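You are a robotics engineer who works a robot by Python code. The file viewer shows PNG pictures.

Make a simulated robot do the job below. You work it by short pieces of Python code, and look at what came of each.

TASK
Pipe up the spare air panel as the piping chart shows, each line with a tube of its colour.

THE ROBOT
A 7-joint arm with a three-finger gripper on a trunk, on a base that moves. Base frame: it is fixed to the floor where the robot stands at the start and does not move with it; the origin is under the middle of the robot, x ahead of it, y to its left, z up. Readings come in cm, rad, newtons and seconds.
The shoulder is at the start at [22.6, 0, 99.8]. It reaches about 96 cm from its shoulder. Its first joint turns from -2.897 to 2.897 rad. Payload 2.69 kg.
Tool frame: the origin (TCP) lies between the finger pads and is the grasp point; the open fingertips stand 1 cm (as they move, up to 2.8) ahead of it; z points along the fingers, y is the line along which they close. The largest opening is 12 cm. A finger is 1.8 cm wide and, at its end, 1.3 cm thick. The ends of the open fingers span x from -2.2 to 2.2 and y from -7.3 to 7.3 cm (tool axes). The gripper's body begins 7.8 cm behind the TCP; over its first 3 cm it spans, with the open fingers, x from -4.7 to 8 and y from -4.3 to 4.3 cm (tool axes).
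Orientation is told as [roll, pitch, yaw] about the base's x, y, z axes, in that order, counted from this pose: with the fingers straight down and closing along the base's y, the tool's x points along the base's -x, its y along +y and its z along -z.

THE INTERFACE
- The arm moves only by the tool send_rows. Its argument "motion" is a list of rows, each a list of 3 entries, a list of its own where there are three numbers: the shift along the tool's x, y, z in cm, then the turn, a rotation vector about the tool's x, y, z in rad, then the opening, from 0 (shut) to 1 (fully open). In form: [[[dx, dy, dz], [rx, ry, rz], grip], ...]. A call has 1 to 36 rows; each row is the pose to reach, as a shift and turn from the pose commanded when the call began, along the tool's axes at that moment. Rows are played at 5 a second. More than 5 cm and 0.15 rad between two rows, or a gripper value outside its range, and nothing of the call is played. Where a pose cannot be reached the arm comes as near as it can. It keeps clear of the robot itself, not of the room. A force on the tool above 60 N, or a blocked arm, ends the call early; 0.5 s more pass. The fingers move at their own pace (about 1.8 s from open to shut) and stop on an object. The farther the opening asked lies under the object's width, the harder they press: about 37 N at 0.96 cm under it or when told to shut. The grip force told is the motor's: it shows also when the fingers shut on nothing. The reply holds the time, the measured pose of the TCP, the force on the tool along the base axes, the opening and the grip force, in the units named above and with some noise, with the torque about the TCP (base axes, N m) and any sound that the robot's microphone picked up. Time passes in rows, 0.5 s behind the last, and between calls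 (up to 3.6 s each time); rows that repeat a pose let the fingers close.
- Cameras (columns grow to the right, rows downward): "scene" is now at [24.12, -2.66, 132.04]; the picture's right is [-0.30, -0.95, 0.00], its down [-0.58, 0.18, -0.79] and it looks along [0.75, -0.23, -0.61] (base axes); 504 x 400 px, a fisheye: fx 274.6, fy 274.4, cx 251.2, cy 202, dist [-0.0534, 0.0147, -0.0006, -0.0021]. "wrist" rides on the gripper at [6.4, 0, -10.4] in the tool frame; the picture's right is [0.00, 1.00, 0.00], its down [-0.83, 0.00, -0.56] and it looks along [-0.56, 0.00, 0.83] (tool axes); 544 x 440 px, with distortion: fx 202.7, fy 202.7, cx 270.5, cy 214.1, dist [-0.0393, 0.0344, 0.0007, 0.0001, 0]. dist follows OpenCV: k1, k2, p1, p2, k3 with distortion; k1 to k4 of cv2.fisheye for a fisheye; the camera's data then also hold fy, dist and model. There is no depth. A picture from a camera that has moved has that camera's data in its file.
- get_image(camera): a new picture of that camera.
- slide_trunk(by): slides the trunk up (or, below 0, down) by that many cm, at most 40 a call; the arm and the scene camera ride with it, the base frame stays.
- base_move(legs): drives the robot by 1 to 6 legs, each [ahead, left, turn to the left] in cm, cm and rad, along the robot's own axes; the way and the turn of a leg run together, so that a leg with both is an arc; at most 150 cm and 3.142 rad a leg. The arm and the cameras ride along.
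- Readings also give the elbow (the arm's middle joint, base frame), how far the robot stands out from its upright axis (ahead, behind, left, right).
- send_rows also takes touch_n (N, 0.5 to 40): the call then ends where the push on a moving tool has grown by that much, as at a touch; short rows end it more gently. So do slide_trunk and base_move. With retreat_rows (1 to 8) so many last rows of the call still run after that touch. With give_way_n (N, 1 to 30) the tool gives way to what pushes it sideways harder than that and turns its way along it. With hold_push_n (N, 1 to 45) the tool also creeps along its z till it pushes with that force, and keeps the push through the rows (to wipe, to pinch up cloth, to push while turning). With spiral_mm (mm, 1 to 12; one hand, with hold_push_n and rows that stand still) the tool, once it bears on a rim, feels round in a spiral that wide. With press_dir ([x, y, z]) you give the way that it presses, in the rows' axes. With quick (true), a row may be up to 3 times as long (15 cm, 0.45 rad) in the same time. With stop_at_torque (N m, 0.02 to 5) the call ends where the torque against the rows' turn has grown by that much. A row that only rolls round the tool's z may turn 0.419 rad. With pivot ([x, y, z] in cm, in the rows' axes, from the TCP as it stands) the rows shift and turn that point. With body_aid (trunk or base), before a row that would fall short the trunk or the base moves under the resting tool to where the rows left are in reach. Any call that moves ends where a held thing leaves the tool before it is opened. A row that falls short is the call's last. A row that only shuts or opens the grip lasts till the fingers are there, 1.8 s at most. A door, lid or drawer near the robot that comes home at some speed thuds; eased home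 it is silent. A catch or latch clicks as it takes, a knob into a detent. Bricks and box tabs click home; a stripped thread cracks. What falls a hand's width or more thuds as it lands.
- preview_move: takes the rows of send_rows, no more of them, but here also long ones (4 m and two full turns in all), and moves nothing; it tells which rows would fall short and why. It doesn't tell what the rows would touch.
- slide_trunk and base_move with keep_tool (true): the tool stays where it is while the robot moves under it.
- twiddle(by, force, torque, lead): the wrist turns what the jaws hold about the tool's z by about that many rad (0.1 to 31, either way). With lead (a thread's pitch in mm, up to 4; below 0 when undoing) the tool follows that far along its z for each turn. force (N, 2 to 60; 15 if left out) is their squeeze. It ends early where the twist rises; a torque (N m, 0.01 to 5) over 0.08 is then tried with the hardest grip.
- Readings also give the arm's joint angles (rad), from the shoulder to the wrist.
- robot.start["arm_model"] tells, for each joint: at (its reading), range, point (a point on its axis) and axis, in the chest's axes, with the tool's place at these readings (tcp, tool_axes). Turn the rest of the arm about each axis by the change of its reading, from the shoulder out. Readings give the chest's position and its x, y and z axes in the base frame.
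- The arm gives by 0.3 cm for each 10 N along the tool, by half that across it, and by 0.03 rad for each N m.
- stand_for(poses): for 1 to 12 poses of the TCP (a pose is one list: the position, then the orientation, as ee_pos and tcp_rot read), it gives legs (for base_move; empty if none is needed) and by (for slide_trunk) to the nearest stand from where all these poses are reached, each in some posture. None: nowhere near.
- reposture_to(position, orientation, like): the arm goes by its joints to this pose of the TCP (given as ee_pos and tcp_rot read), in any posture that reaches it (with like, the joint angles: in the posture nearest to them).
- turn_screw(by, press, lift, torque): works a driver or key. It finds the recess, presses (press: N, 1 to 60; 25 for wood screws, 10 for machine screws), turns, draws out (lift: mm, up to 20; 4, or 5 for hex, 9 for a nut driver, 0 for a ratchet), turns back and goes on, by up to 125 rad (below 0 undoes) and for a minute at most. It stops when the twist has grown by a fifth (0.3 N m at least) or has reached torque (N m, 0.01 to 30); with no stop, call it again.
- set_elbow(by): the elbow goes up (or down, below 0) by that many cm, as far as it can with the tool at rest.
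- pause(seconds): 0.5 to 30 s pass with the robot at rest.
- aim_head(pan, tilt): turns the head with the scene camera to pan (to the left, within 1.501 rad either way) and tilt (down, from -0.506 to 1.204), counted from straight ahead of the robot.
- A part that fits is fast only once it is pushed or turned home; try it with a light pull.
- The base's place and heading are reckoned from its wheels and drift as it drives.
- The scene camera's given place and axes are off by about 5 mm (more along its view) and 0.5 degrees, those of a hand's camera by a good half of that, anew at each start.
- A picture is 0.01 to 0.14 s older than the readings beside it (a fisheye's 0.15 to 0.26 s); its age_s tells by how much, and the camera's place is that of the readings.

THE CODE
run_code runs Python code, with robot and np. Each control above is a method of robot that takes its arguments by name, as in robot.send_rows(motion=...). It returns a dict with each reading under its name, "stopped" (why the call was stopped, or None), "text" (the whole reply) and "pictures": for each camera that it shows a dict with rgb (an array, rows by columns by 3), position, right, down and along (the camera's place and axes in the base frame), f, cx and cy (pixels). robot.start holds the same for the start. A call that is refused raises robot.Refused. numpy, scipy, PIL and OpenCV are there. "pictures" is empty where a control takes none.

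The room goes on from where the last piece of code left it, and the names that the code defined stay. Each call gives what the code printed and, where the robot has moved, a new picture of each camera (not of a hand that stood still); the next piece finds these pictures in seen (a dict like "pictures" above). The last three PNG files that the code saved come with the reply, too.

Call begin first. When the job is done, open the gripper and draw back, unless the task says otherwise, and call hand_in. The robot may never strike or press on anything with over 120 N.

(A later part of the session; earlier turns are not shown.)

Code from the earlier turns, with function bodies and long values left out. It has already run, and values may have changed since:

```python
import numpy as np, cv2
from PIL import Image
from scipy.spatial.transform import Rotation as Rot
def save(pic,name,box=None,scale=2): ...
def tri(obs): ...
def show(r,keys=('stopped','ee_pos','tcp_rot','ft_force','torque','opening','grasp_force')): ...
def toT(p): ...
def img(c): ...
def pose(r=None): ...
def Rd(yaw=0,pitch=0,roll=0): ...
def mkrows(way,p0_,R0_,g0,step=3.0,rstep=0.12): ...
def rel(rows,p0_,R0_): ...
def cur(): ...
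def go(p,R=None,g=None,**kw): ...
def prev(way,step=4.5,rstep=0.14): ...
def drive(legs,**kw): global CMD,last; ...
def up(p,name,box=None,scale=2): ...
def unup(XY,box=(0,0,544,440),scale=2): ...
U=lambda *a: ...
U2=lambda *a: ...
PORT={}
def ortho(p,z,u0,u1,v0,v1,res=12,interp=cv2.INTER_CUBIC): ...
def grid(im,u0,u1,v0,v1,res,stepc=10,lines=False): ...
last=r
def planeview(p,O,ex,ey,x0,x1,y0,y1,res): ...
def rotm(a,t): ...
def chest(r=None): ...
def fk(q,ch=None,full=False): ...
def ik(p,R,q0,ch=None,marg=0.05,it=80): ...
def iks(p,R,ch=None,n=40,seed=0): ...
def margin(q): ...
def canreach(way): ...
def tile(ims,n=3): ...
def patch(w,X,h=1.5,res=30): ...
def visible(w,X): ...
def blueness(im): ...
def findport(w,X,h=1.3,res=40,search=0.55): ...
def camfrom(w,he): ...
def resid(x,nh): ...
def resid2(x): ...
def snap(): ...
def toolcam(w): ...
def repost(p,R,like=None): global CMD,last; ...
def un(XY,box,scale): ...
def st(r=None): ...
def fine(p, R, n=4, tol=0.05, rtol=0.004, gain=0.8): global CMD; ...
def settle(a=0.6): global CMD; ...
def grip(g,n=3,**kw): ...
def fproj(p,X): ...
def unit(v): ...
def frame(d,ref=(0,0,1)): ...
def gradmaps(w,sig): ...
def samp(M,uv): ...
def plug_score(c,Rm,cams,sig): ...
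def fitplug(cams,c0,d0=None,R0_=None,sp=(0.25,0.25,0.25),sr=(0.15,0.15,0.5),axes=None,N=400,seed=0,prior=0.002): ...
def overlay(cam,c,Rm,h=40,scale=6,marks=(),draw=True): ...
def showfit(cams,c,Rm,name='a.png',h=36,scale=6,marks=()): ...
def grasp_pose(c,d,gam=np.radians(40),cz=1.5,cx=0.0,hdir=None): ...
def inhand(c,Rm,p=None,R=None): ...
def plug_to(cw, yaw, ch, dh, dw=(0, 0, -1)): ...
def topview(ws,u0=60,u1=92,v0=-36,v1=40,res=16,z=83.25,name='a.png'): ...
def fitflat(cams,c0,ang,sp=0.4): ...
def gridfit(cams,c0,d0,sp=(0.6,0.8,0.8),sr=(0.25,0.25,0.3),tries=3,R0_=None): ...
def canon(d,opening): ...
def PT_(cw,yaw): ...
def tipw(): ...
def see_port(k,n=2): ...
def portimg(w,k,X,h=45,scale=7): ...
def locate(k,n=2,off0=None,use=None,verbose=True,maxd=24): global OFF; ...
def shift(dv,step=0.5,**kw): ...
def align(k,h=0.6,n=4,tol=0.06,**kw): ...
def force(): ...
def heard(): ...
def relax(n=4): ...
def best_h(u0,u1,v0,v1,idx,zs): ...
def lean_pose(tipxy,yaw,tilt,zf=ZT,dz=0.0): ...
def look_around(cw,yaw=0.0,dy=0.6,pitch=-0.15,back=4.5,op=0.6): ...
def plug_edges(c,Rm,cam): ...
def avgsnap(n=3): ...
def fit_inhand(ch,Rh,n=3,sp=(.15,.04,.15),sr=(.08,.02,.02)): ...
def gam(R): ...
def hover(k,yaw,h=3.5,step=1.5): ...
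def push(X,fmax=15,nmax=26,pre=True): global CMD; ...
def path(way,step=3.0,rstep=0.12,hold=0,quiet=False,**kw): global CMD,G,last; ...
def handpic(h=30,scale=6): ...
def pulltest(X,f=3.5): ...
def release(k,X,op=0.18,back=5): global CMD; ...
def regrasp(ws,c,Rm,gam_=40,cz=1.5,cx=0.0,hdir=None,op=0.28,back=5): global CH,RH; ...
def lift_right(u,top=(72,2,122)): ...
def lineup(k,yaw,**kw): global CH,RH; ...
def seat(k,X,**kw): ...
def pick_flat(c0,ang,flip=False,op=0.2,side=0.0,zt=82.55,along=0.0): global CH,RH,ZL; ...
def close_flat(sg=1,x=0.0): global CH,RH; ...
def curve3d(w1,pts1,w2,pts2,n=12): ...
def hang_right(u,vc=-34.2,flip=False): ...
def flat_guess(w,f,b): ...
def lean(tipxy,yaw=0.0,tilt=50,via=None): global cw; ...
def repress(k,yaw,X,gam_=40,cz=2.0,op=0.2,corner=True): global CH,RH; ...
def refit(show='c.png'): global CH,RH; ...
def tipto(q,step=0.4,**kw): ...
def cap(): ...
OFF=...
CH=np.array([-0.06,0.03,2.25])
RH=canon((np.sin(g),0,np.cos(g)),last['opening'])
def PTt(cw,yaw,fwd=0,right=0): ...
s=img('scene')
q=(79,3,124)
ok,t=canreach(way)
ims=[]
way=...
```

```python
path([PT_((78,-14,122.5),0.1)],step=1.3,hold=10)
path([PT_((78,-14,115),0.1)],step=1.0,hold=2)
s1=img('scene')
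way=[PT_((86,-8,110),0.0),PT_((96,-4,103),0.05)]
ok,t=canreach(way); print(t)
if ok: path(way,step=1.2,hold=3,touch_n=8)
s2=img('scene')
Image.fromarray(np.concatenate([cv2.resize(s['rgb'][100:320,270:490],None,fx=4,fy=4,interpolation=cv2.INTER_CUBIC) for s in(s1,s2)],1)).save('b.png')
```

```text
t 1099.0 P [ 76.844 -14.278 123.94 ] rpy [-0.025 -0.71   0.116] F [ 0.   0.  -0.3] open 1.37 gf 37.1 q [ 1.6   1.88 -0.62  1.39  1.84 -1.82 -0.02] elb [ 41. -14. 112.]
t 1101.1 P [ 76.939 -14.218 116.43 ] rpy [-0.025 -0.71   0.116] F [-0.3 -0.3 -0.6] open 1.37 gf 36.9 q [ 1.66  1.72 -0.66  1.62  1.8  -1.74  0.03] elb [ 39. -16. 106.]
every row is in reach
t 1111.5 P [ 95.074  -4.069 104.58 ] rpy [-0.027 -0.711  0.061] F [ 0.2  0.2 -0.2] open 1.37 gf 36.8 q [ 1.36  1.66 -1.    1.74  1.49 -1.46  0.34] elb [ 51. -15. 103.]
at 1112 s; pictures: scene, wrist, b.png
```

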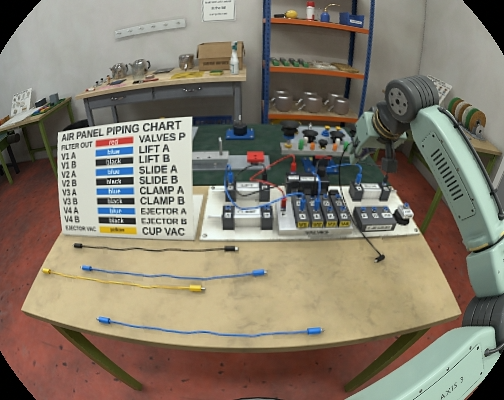

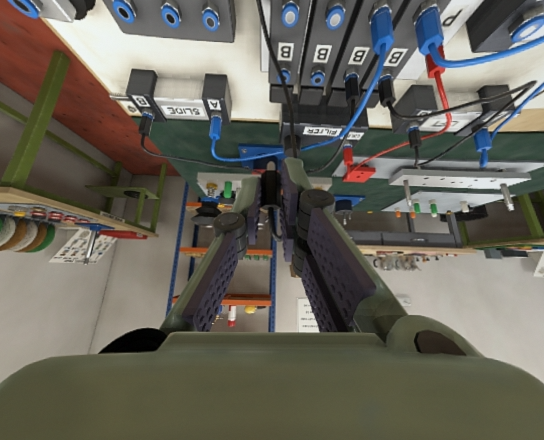

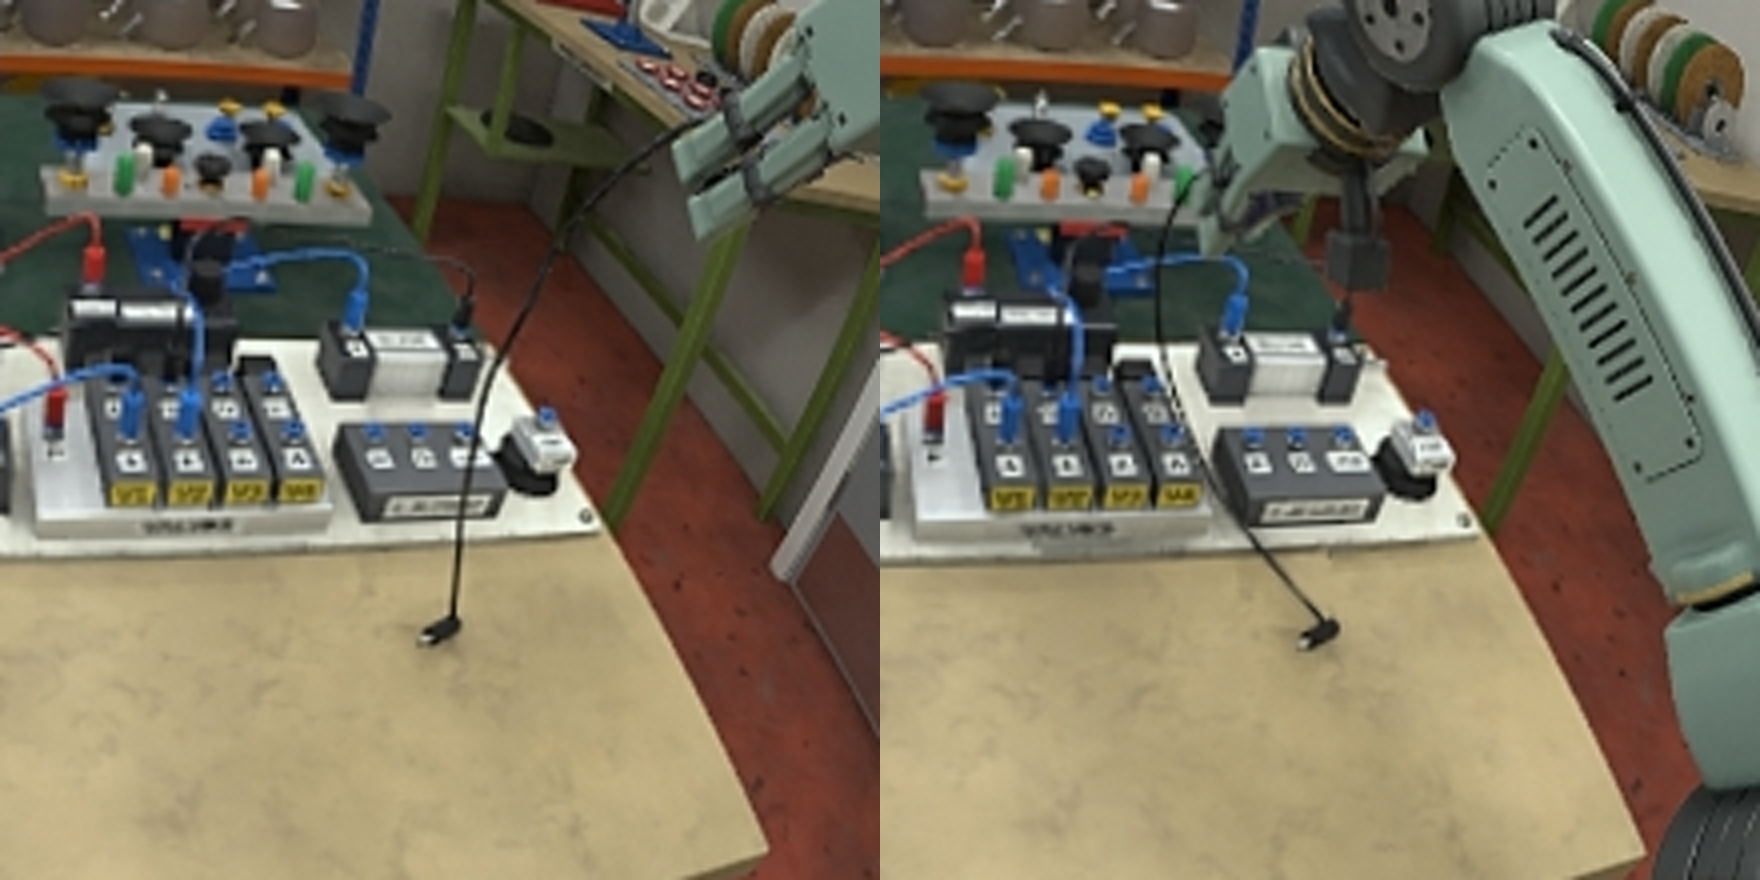

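```python
r=path([PT_((99,-4,97),0.05)],step=1.0,hold=2,touch_n=5); w1=snap(); s1=img('scene')
if not r['stopped']:
    r=go(*PT_(PORT['V3B']+OFF+[0,0,2.2+3.5],0.15),step=0.8,hold=2,touch_n=5); settle(); w2=snap()
    Image.fromarray(np.concatenate([cv2.resize(w['rgb'][0:260,140:400],None,fx=3,fy=3,interpolation=cv2.INTER_CUBIC) for w in(w1,w2)],1)).save('b.png')
    s2=img('scene')
    Image.fromarray(np.concatenate([cv2.resize(s['rgb'][100:320,250:470],None,fx=4,fy=4,interpolation=cv2.INTER_CUBIC) for s in(s1,s2)],1)).save('c.png')
```

```text
t 1114.7 P [98.093 -4.086 98.68 ] rpy [-0.028 -0.711  0.063] F [-0.1 -0.2 -0.2] open 1.37 gf 37.3 q [ 1.33  1.6  -1.1   1.73  1.42 -1.37  0.34] elb [ 52. -15. 100.]
t 1117.6 P [98.744  0.207 96.23 ] rpy [-0.024 -0.708  0.161] F [ 0.1  0.1 -0.3] open 1.37 gf 37.0 q [ 1.3   1.53 -1.13  1.8   1.38 -1.34  0.33] elb [ 54. -14.  99.]
at 1118 s; pictures: scene, wrist, b.png, c.png
```

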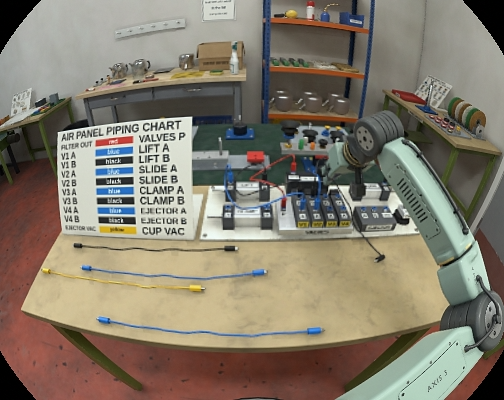

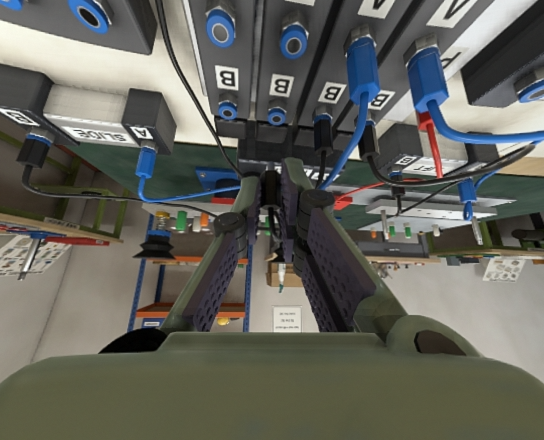

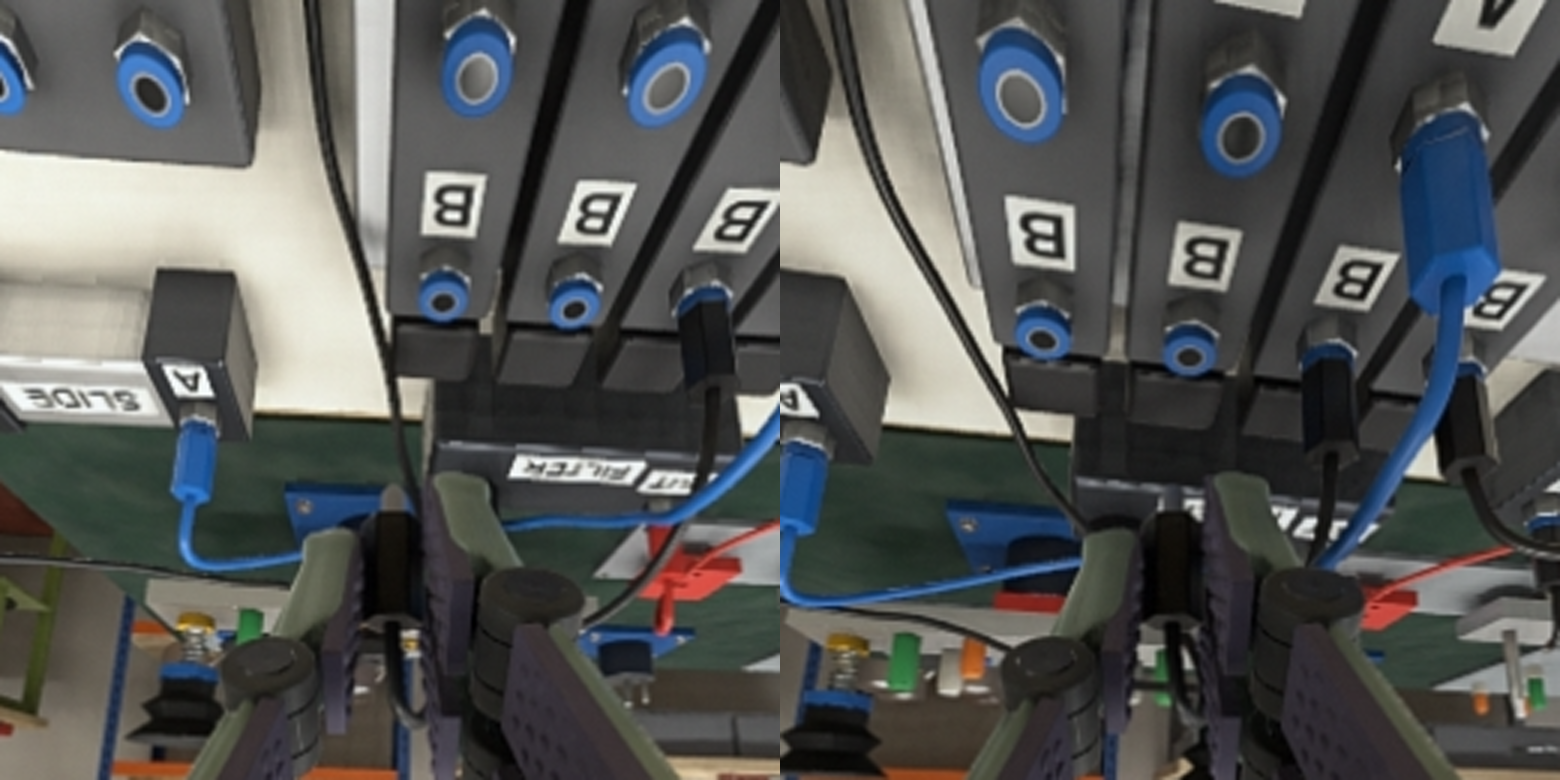

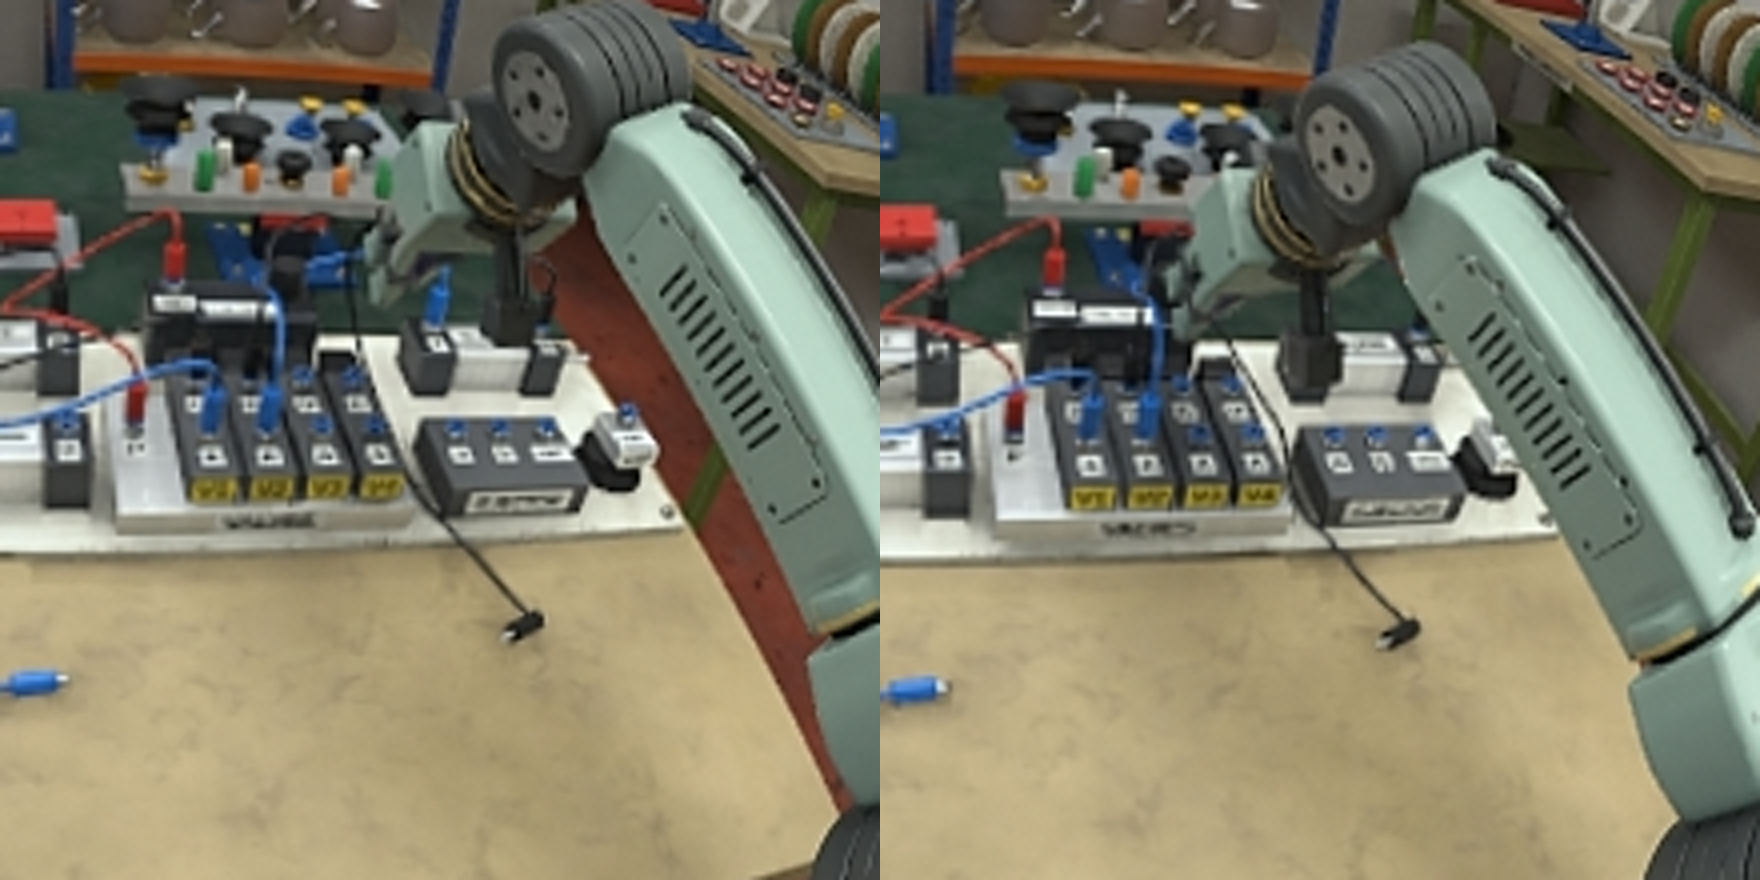

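```python
CH0,RH0=CH.copy(),RH.copy(); print(CH,RH[:,2])
RH=canon(RH[:,2]*[1,0.4,1],last['opening'])
hover('V3B',0.15)
X=lineup('V3B',0.15); print(X,CH,RH[:,2])
```

```text
[0.032 0.026 1.868] [0.65  0.015 0.76 ]
t 1118.3 P [98.559  0.349 96.2  ] rpy [-0.011 -0.711  0.162] F [0.5 0.  0.2] open 1.37 gf 37.3 q [ 1.3   1.53 -1.13  1.8   1.4  -1.34  0.32] elb [ 53. -14.  99.]
off [-0.356 -0.017 -0.202] rot [-0.002  0.     0.002] sd [0.01  0.008 0.018] {'V3A': [-0.2, -0.0], 'V3B': [0.1, 0.1], 'V4A': [-0.1, 0.1], 'V4B': [0.2, 0.1], 'EJA': [0.0, -0.2], 'CLB': [-0.0, -0.1]}
in hand [0.01  0.034 1.907] 40.2 0.233 was [0.032 0.026 1.868] 40.5
off [-0.412 -0.104 -0.16 ] rot [-0.004 -0.     0.001] sd [0.024 0.009 0.024] {'V3A': [-0.2, -0.1], 'V3B': [0.0, 0.0], 'V4A': [0.0, 0.1], 'V4B': [0.2, 0.0], 'EJA': [0.0, -0.1]}
  tip error [0.071 0.043 0.001]
off [-0.441 -0.069 -0.171] rot [-0.005  0.001 -0.   ] sd [0.023 0.009 0.022] {'V3A': [-0.2, -0.2], 'V3B': [0.0, 0.1], 'V4A': [0.0, 0.1], 'V4B': [0.3, 0.0], 'EJA': [0.0, -0.1]}
  tip error [-0.062  0.059 -0.103] axis [ 0.008 -0.002 -1.   ]
[99.565  0.588 89.104] [0.021 0.03  1.888] [0.648 0.006 0.762]
at 1121 s; pictures: scene, wrist, a.png
```

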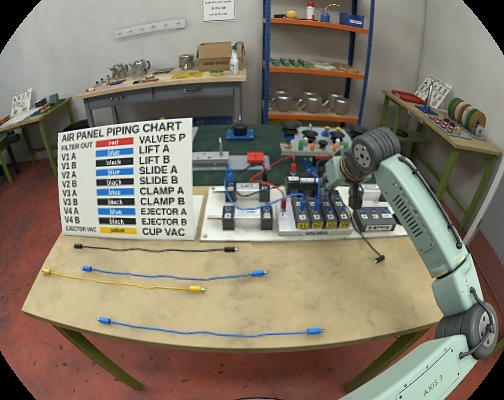

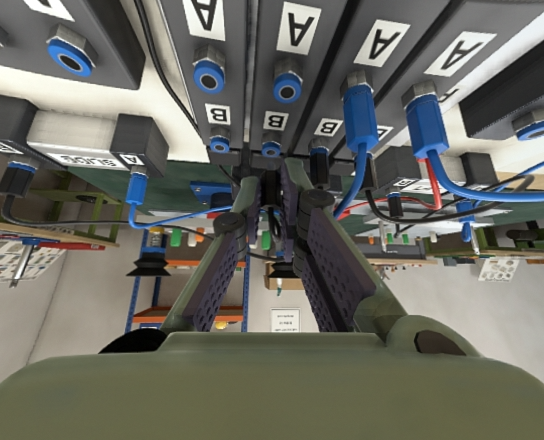

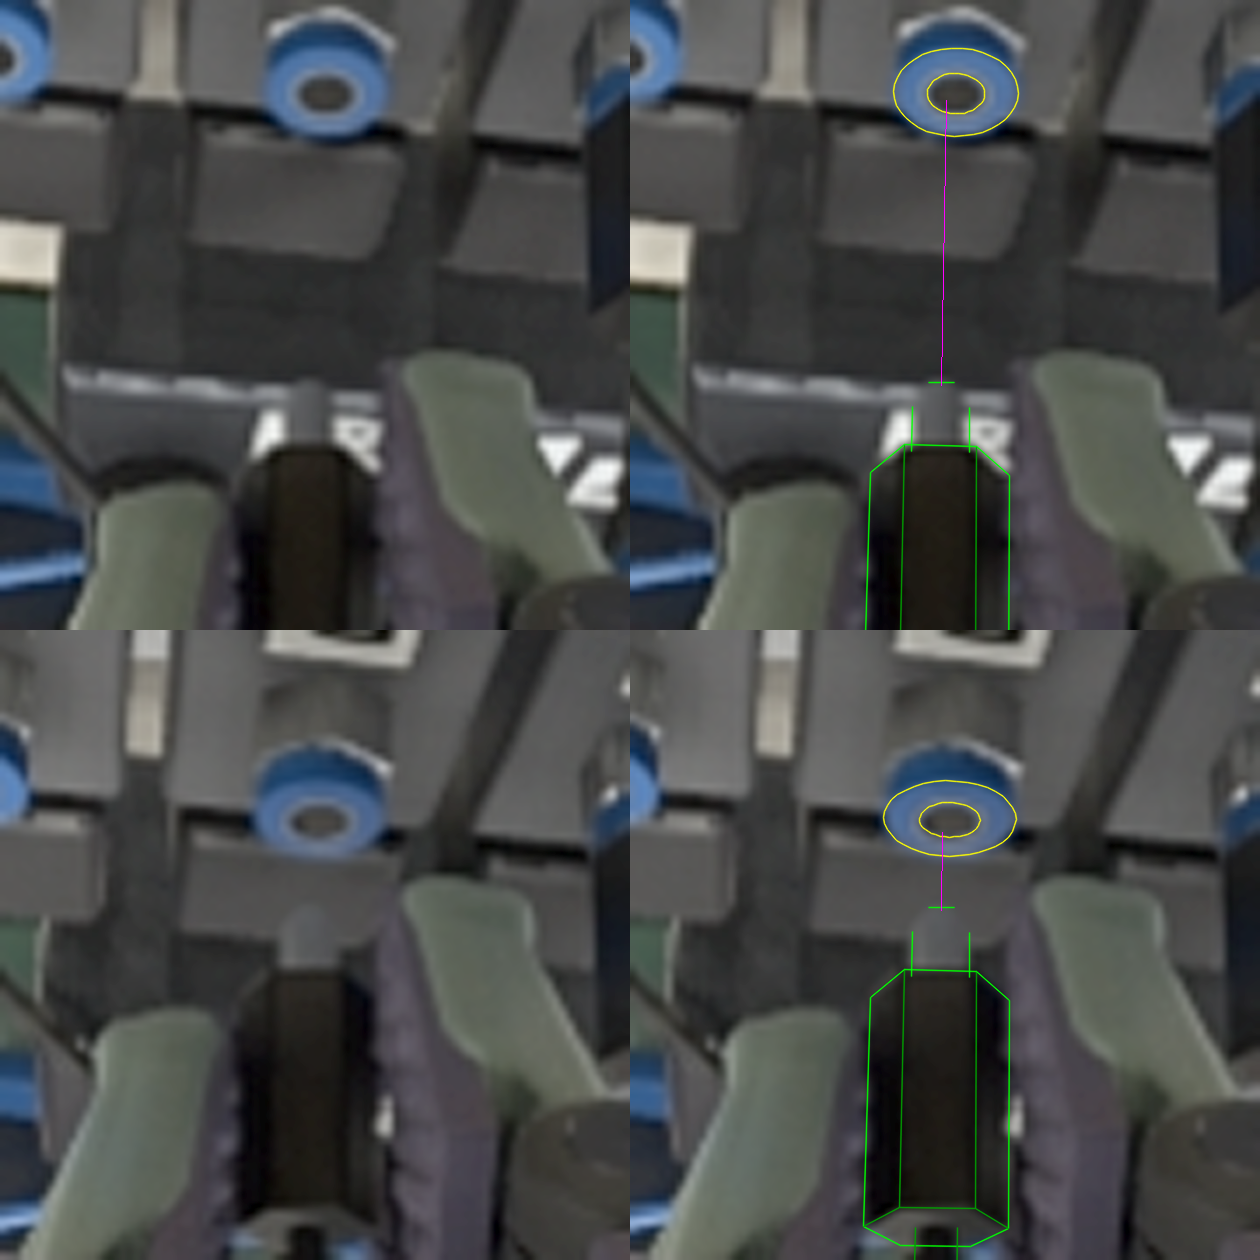

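```python
ok=seat('V3B',X,op=0.17)
if ok:
    p,R=cur()
    path([(p+[-6,-2,6],R),((84,-10,102),Rd(0,-0.2),0.6)],step=2,hold=2); settle()
    w=snap(); save(w,'b.png',None,2)
```

```text
0 [0.215 0.158 0.022] [-0.  -0.3 -0.3] 1.37 []
1 [ 0.229  0.075 -0.073] [ 2.  -0.7  1.2] 1.37 []
2 [ 0.311  0.039 -0.299] [-1.6 -0.3  2.2] 1.37 []
3 [ 0.264 -0.006 -0.442] [ 0.6 -0.3  4.4] 1.37 []
4 [ 0.238  0.119 -0.558] [0.9 0.1 4.6] 1.37 []
5 [ 0.392  0.02  -0.519] [1.9 0.2 6.5] 1.37 []
6 [ 0.384  0.013 -0.546] [2.1 0.1 9. ] 1.37 []
7 [ 0.264  0.138 -0.777] [ 0.2 -0.9 10.8] 1.37 []
8 [ 0.232  0.075 -0.908] [-0.2 -0.8 11.6] 1.37 []
9 [ 0.296  0.054 -1.038] [-1.  -0.2  9. ] 1.37 ['heard: snap']
10 [ 0.297  0.065 -1.083] [ 2.3  0.1 10.6] 1.37 []
11 [ 0.262  0.087 -1.041] [-0.   0.2 14.4] 1.37 []
12 [ 0.263  0.088 -1.037] [-0.3  0.5 18. ] 1.37 []
snapped True
pull [-0.5 -0.2 -4.5] moved [ 0.051 -0.034 -0.038] []
holds True
relaxed [-1.2  0.2 -0. ]
t 1143.3 P [95.448  0.028 95.38 ] rpy [-0.013 -0.711  0.161] F [0.3 0.  0.8] open 2.04 gf 0.0 q [ 1.38  1.54 -1.11  1.88  1.44 -1.35  0.34] elb [ 51. -15.  97.]
t 1146.0 P [ 84.26  -10.031 102.04 ] rpy [ 0.001 -0.206 -0.008] F [-0.3 -0.6 -0.2] open 7.15 gf 0.1 q [ 1.46  1.86 -1.11  1.55  1.83 -1.82  0.22] elb [ 47. -14. 108.]
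at 1146 s; pictures: scene, wrist, a.png, b.png
```

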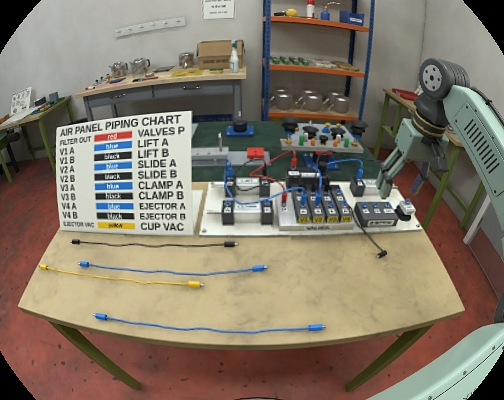

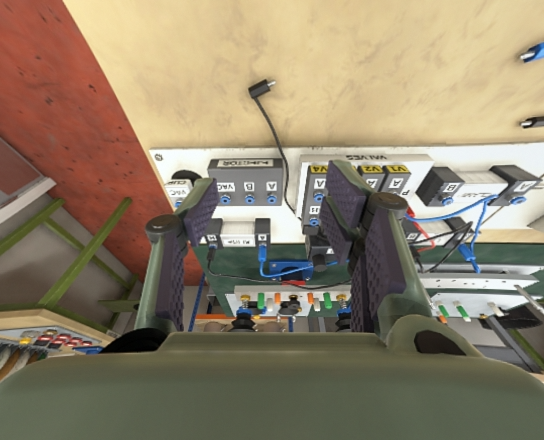

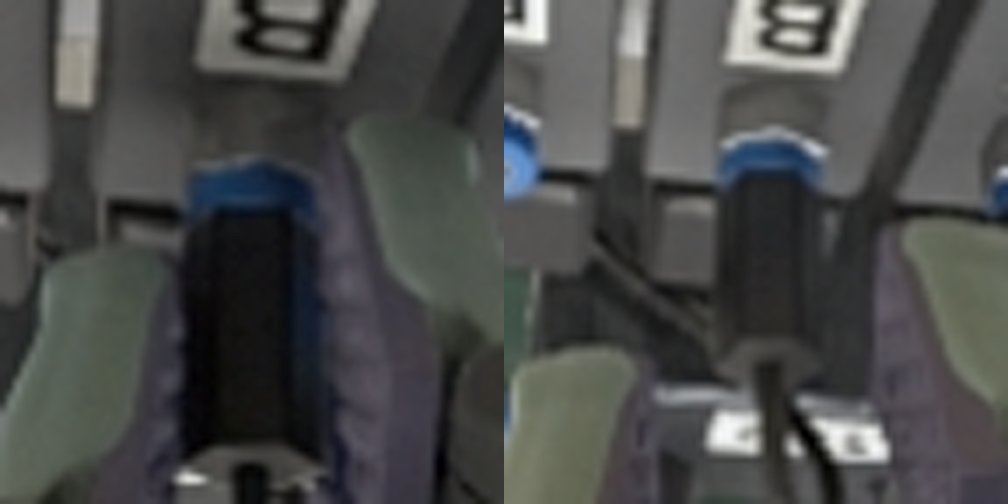

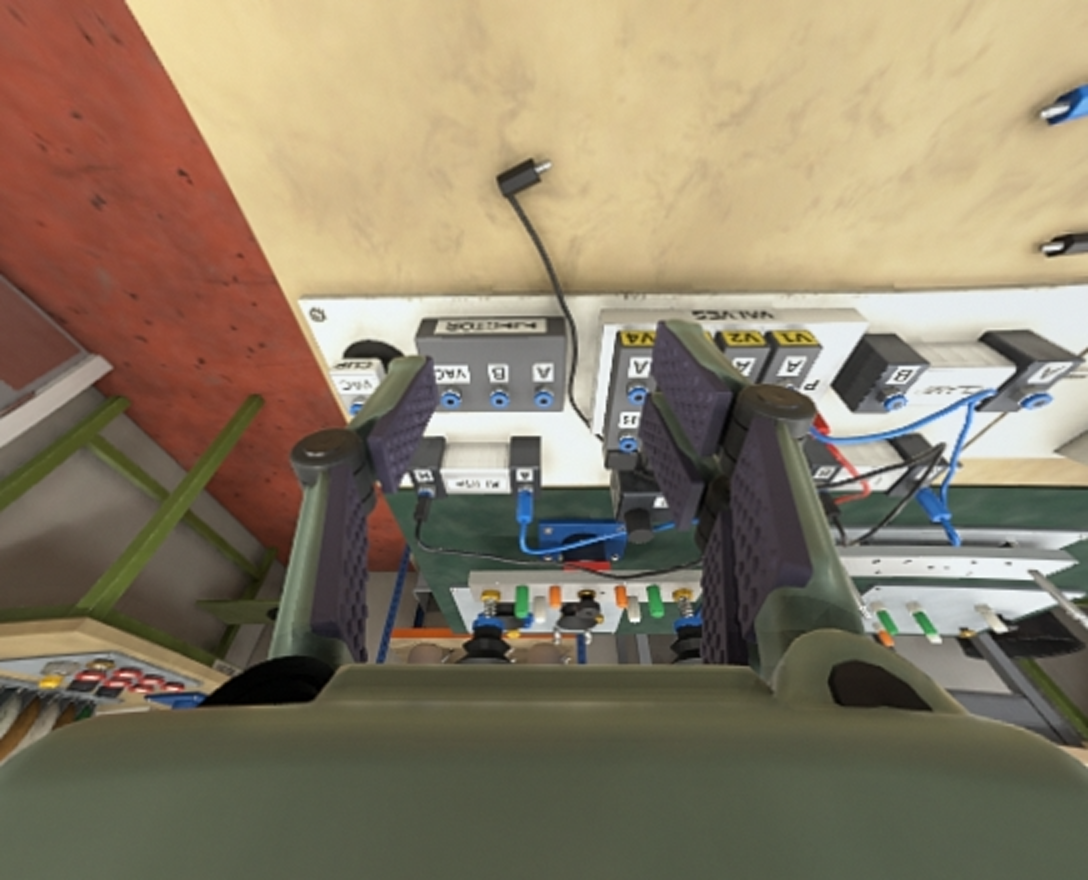

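```python
c0,ang=flat_guess(w,(267.5,85),(251.5,93))
print(canreach([((c0[0],c0[1],88),Rd(ang-np.pi))]))
res=pick_flat(c0,ang,op=0.2,along=0.9)
```

```text
guess [ 82.716 -11.366  83.2  ] 1.987712419392519
(True, 'every row is in reach')
plug [ 82.422 -11.471  83.146] [-0.409  0.912  0.001] 0.222
plug [ 82.425 -11.494  83.142] [-0.408  0.913  0.001] 0.204
t 1152.2 P [ 82.059 -10.582  85.21 ] rpy [ 0.003 -0.002 -1.149] F [0.4 0.5 1.5] open 2.4 gf 0.2 q [ 1.5   1.76 -1.43  1.71  1.77 -1.68  1.38] elb [ 46. -15. 104.]
   > stopped in row 11: the force on the tool changed by as much as was asked; the commanded pose now lies on the row's line, as far along as the tool got
down at [ 82.059 -10.582  85.21 ] expected [ 82.058 -10.672  84.77 ] touched True
stopped high
at 1152 s; pictures: scene, wrist, a.png
```

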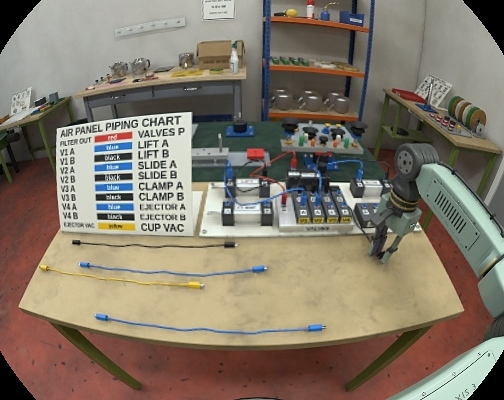

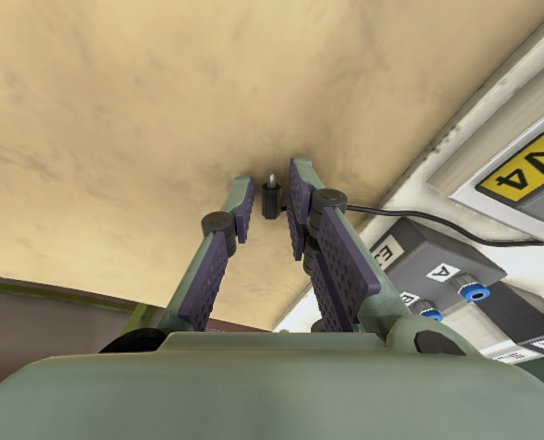

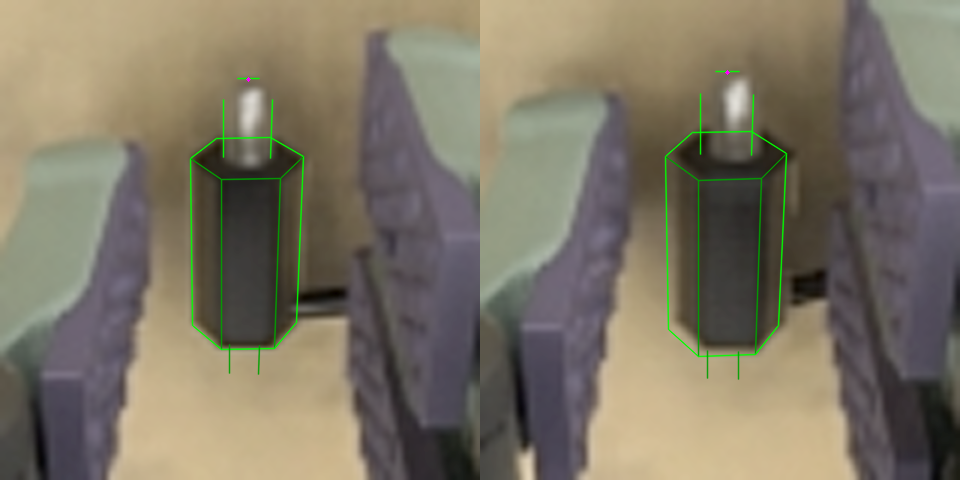

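```python
p,R=pose(); h=np.array([-0.408,0.913,0])
go(p+[0,0,0.5],R,step=0.4,quiet=True); go(p+h*0.5+[0,0,0.5],R,step=0.4,hold=1,quiet=True); settle()
r=go(p+h*0.5+[0,0,-0.9],R,step=0.15,touch_n=3,quiet=True); pp=pose()[0]; print(pp)
if pp[2]<85.0:
    ZL=pp[2]-2.22; close_flat(1,-1.45)
```

```text
t 1155.2 P [ 81.896 -10.066  85.11 ] rpy [ 0.003 -0.002 -1.149] F [0.2 1.2 1.2] open 2.4 gf 0.1 q [ 1.5   1.75 -1.42  1.73  1.77 -1.68  1.4 ] elb [ 47. -16. 104.]
   > stopped in row 6: the force on the tool changed by as much as was asked; the commanded pose now lies on the row's line, as far along as the tool got
[ 81.896 -10.066  85.11 ]
at 1155 s; pictures: scene, wrist
```

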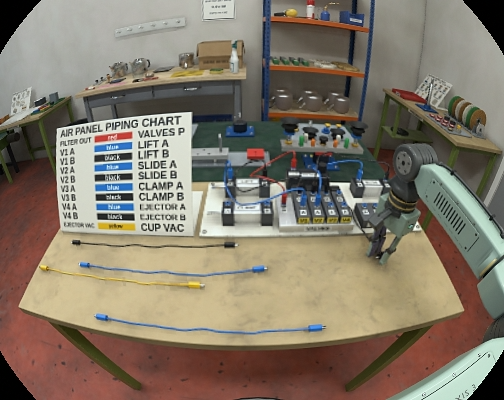

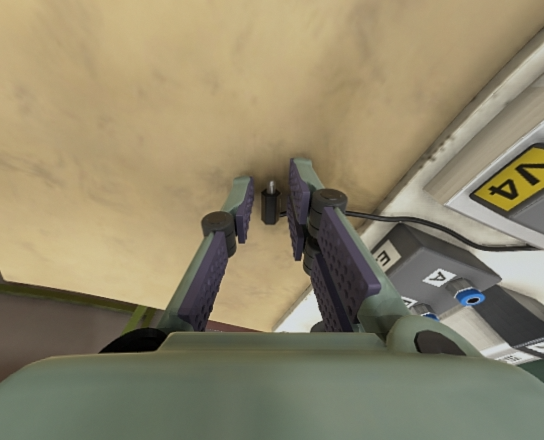

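```python
shift((0,0,0.1),hold=1,quiet=True); ZL=82.6
close_flat(1,-1.45)
```

```text
t 1157.8 P [ 81.909 -10.233  85.73 ] rpy [ 0.004 -0.003 -1.149] F [-0.1  0.2  4.9] open 0.0 gf 31.2 q [ 1.5   1.76 -1.42  1.72  1.78 -1.69  1.39] elb [ 46. -16. 104.]
in hand [-1.426  0.106  1.648] [ 1.     0.027 -0.002] 0.15
at 1158 s; pictures: scene, wrist, a.png
```

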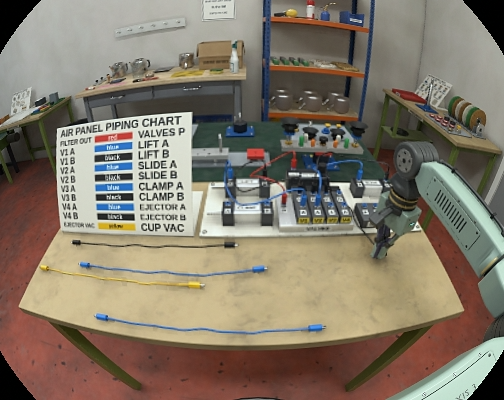

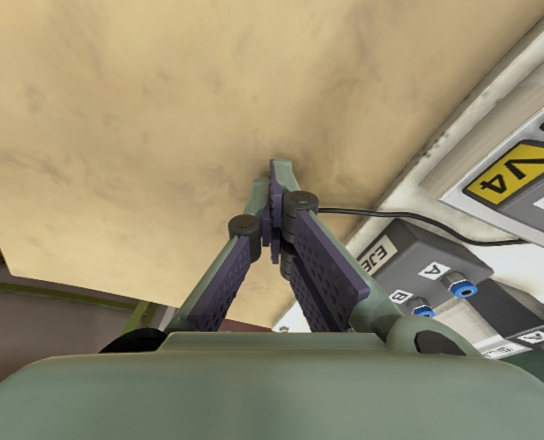

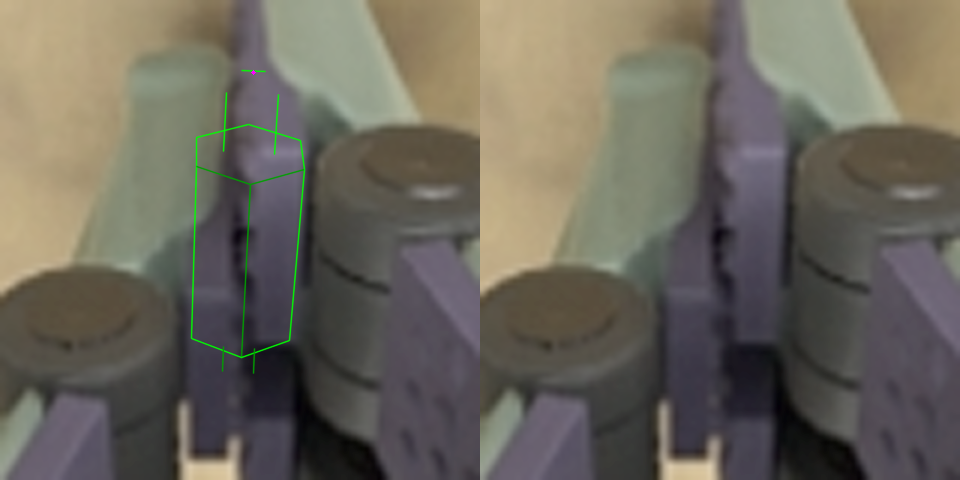

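```python
shift((0,0,3),step=0.7,quiet=True); go((82.5,-11,90),Rd(-0.5),0.4,hold=3); settle(); w=snap(); save(w,'b.png',(150,50,400,300),4)
```

```text
t 1158.8 P [ 81.816 -10.377  86.24 ] rpy [ 0.002  0.    -1.147] F [ 0.2 -0.1 -0.1] open 0.0 gf 29.8 q [ 1.5   1.76 -1.41  1.72  1.78 -1.7   1.39] elb [ 46. -15. 104.]
   > stopped in row 3: the held thing left the tool; the commanded pose is now the measured one
t 1160.8 P [ 82.496 -10.817  89.98 ] rpy [-0.003 -0.005 -0.497] F [-0.2  0.1  0. ] open 4.8 gf 0.1 q [ 1.48  1.82 -1.37  1.64  1.83 -1.74  0.71] elb [ 47. -15. 107.]
at 1161 s; pictures: scene, wrist, b.png
```

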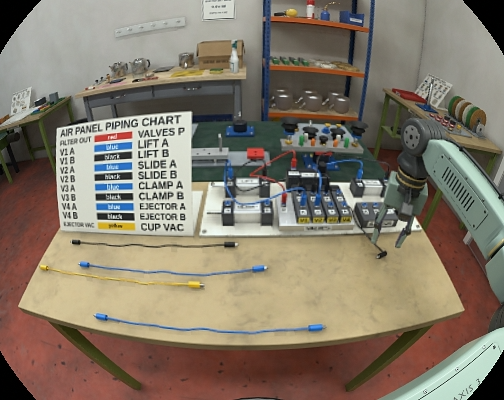

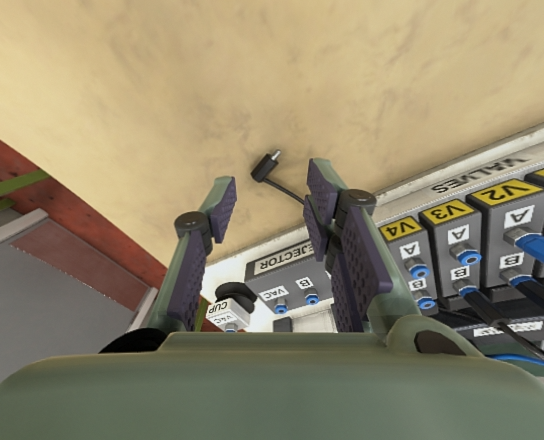

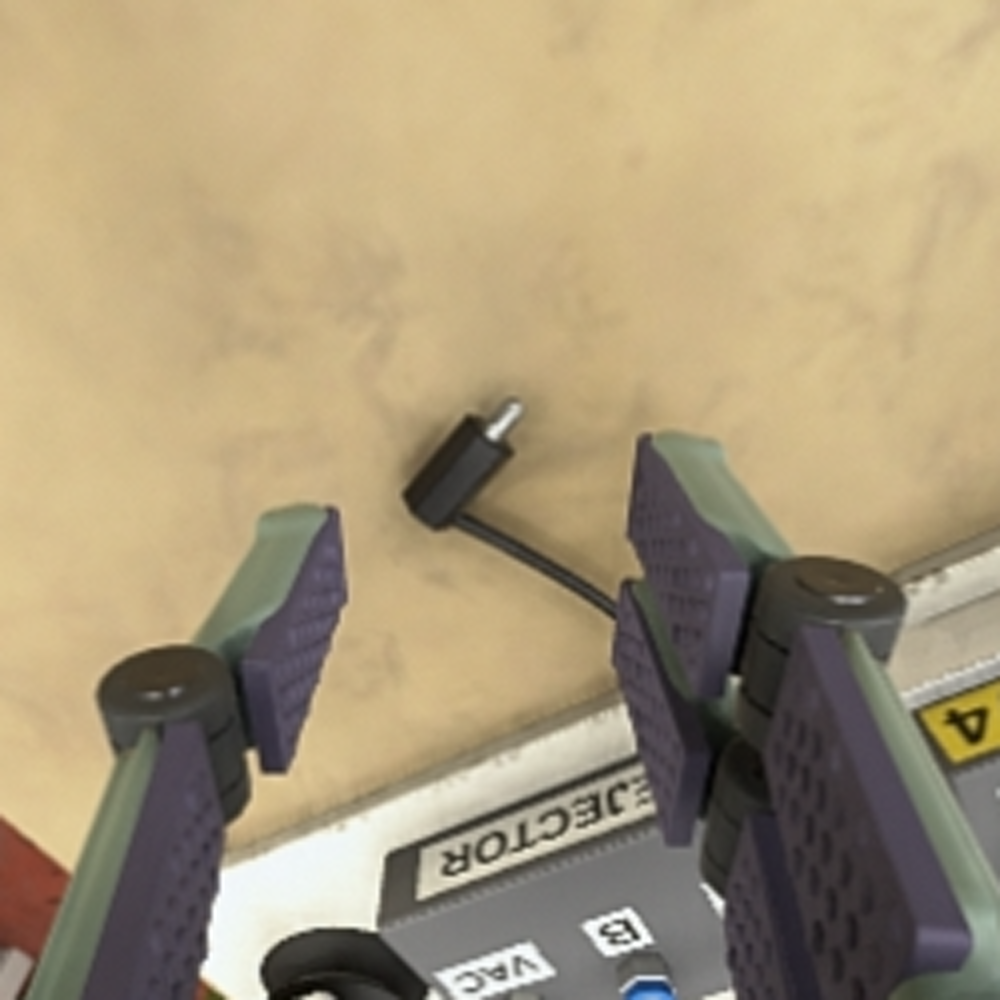

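```python
def swing(c0,ang,yaw1,along=1.2,z=85.25,op=0.19):
    h=np.array([np.cos(ang),np.sin(ang),0]); B=np.array([c0[0],c0[1],z])-1.2*h; y0=(ang+2*np.pi)%(2*np.pi)-np.pi
    P=lambda y,dz=0:(B-(1.2+along)*np.array([np.cos(y),np.sin(y),0])+[0,0,dz],Rd(y))
    go(*P(y0,2.5),op,hold=2,quiet=True); settle()
    r=go(*P(y0),step=0.3,touch_n=3,quiet=True); print(pose()[0],bool(r['stopped']))
    r=path([P(y) for y in np.linspace(y0,yaw1,8)[1:]],step=0.5,rstep=0.1,touch_n=5,hold=1,quiet=True); print(bool(r['stopped']))
    p,R=cur(); go(p+[0,0,4],R,step=1,quiet=True); go(p+[0,0,4.5],R,0.4,hold=3,quiet=True); settle()
    w=snap(); save(w,'b.png',(150,50,400,300),4); return w
c0,ang=flat_guess(w,un((492,432),(150,50,400,300),4),un((426,512),(150,50,400,300),4))
w=swing((82.42,-11.5),1.99,0.55)
```

```text
guess [ 82.52  -11.451  83.2  ] 1.9843851973575721
[ 81.989 -10.19   85.26 ] False
False
at 1171 s; pictures: scene, wrist, b.png
```

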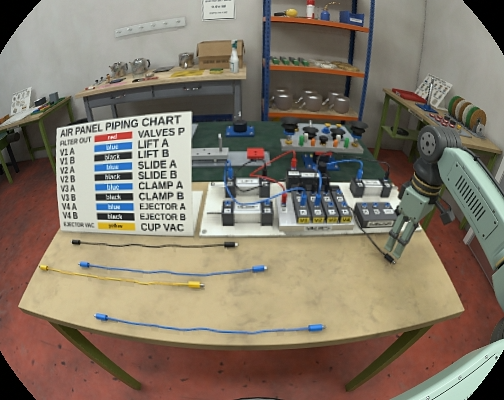

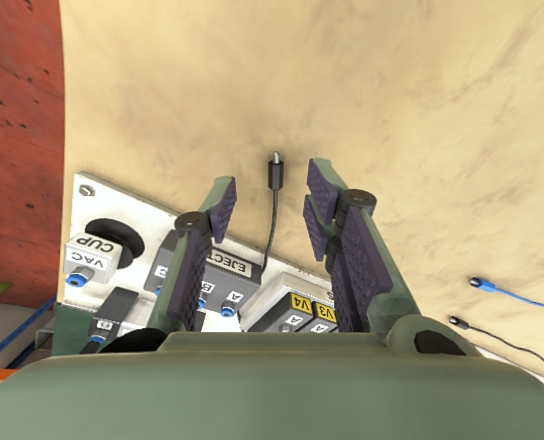

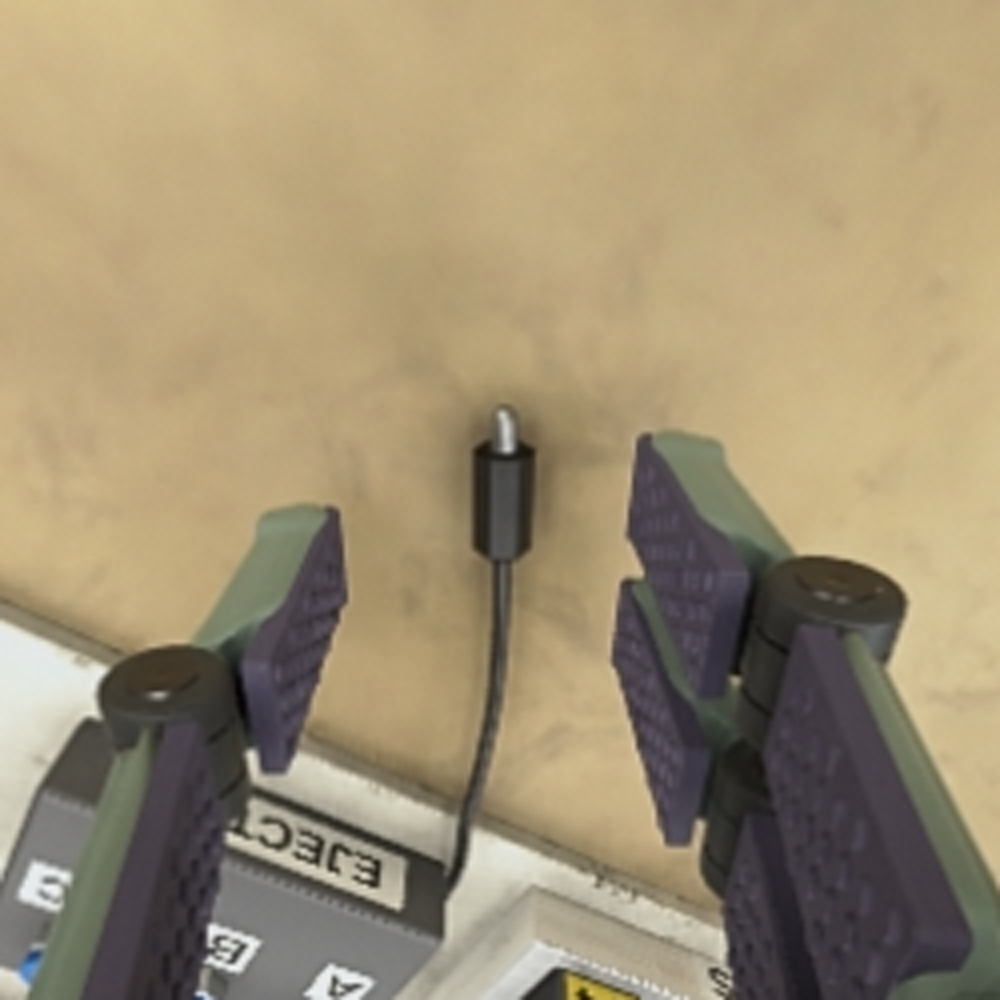

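```python
bx=(150,50,400,300)
c0,ang=flat_guess(w,un((505,452),bx,4),un((501,556),bx,4))
res=pick_flat(c0,ang,op=0.2,along=-0.3)
if res and 1.1<last['opening']<1.5:
    p,R=cur()
    way=[(p+[0.5,0,3],R),((85,-15,95),Rd(0.4,-0.3)),((88,-19,101),Rd(0.4,-0.5))]
    ok,t=canreach(way); print(t)
    if ok: path(way,step=1.0,rstep=0.08,hold=3,touch_n=5)
    save(img('scene'),'b.png',(270,100,470,300),5)
```

```text
guess [ 81.324 -13.06   83.2  ] -2.5988353856345583
plug [ 81.221 -12.946  83.146] [-0.856 -0.517 -0.001] 0.219
plug [ 81.213 -13.024  83.14 ] [-0.848 -0.53   0.002] 0.203
t 1176.1 P [ 81.446 -12.805  84.81 ] rpy [0.001 0.001 0.558] F [ 0.2 -0.5 -0.3] open 2.4 gf 0.1 q [ 1.52  1.72 -1.42  1.68  1.74 -1.7  -0.38] elb [ 46. -16. 103.]
   > stopped in row 12: the force on the tool changed by as much as was asked; the commanded pose now lies on the row's line, as far along as the tool got
down at [ 81.446 -12.805  84.81 ] expected [ 81.467 -12.865  84.77 ] touched True
t 1177.9 P [ 81.446 -12.805  84.81 ] rpy [0.001 0.001 0.558] F [-0.2  0.2 -0. ] open 1.38 gf 36.6 q [ 1.52  1.72 -1.42  1.68  1.74 -1.7  -0.38] elb [ 46. -16. 103.]
in hand [0.302 0.    1.659] [ 1.     0.004 -0.015] 0.184
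every row is in reach
t 1186.2 P [ 87.907 -18.944 100.97 ] rpy [-0.001 -0.497  0.401] F [ 0.2  0.2 -0.2] open 1.38 gf 36.7 q [ 1.49  1.75 -1.13  1.3   1.89 -1.61 -0.48] elb [ 47. -15. 105.]
at 1186 s; pictures: scene, wrist, a.png, b.png
```

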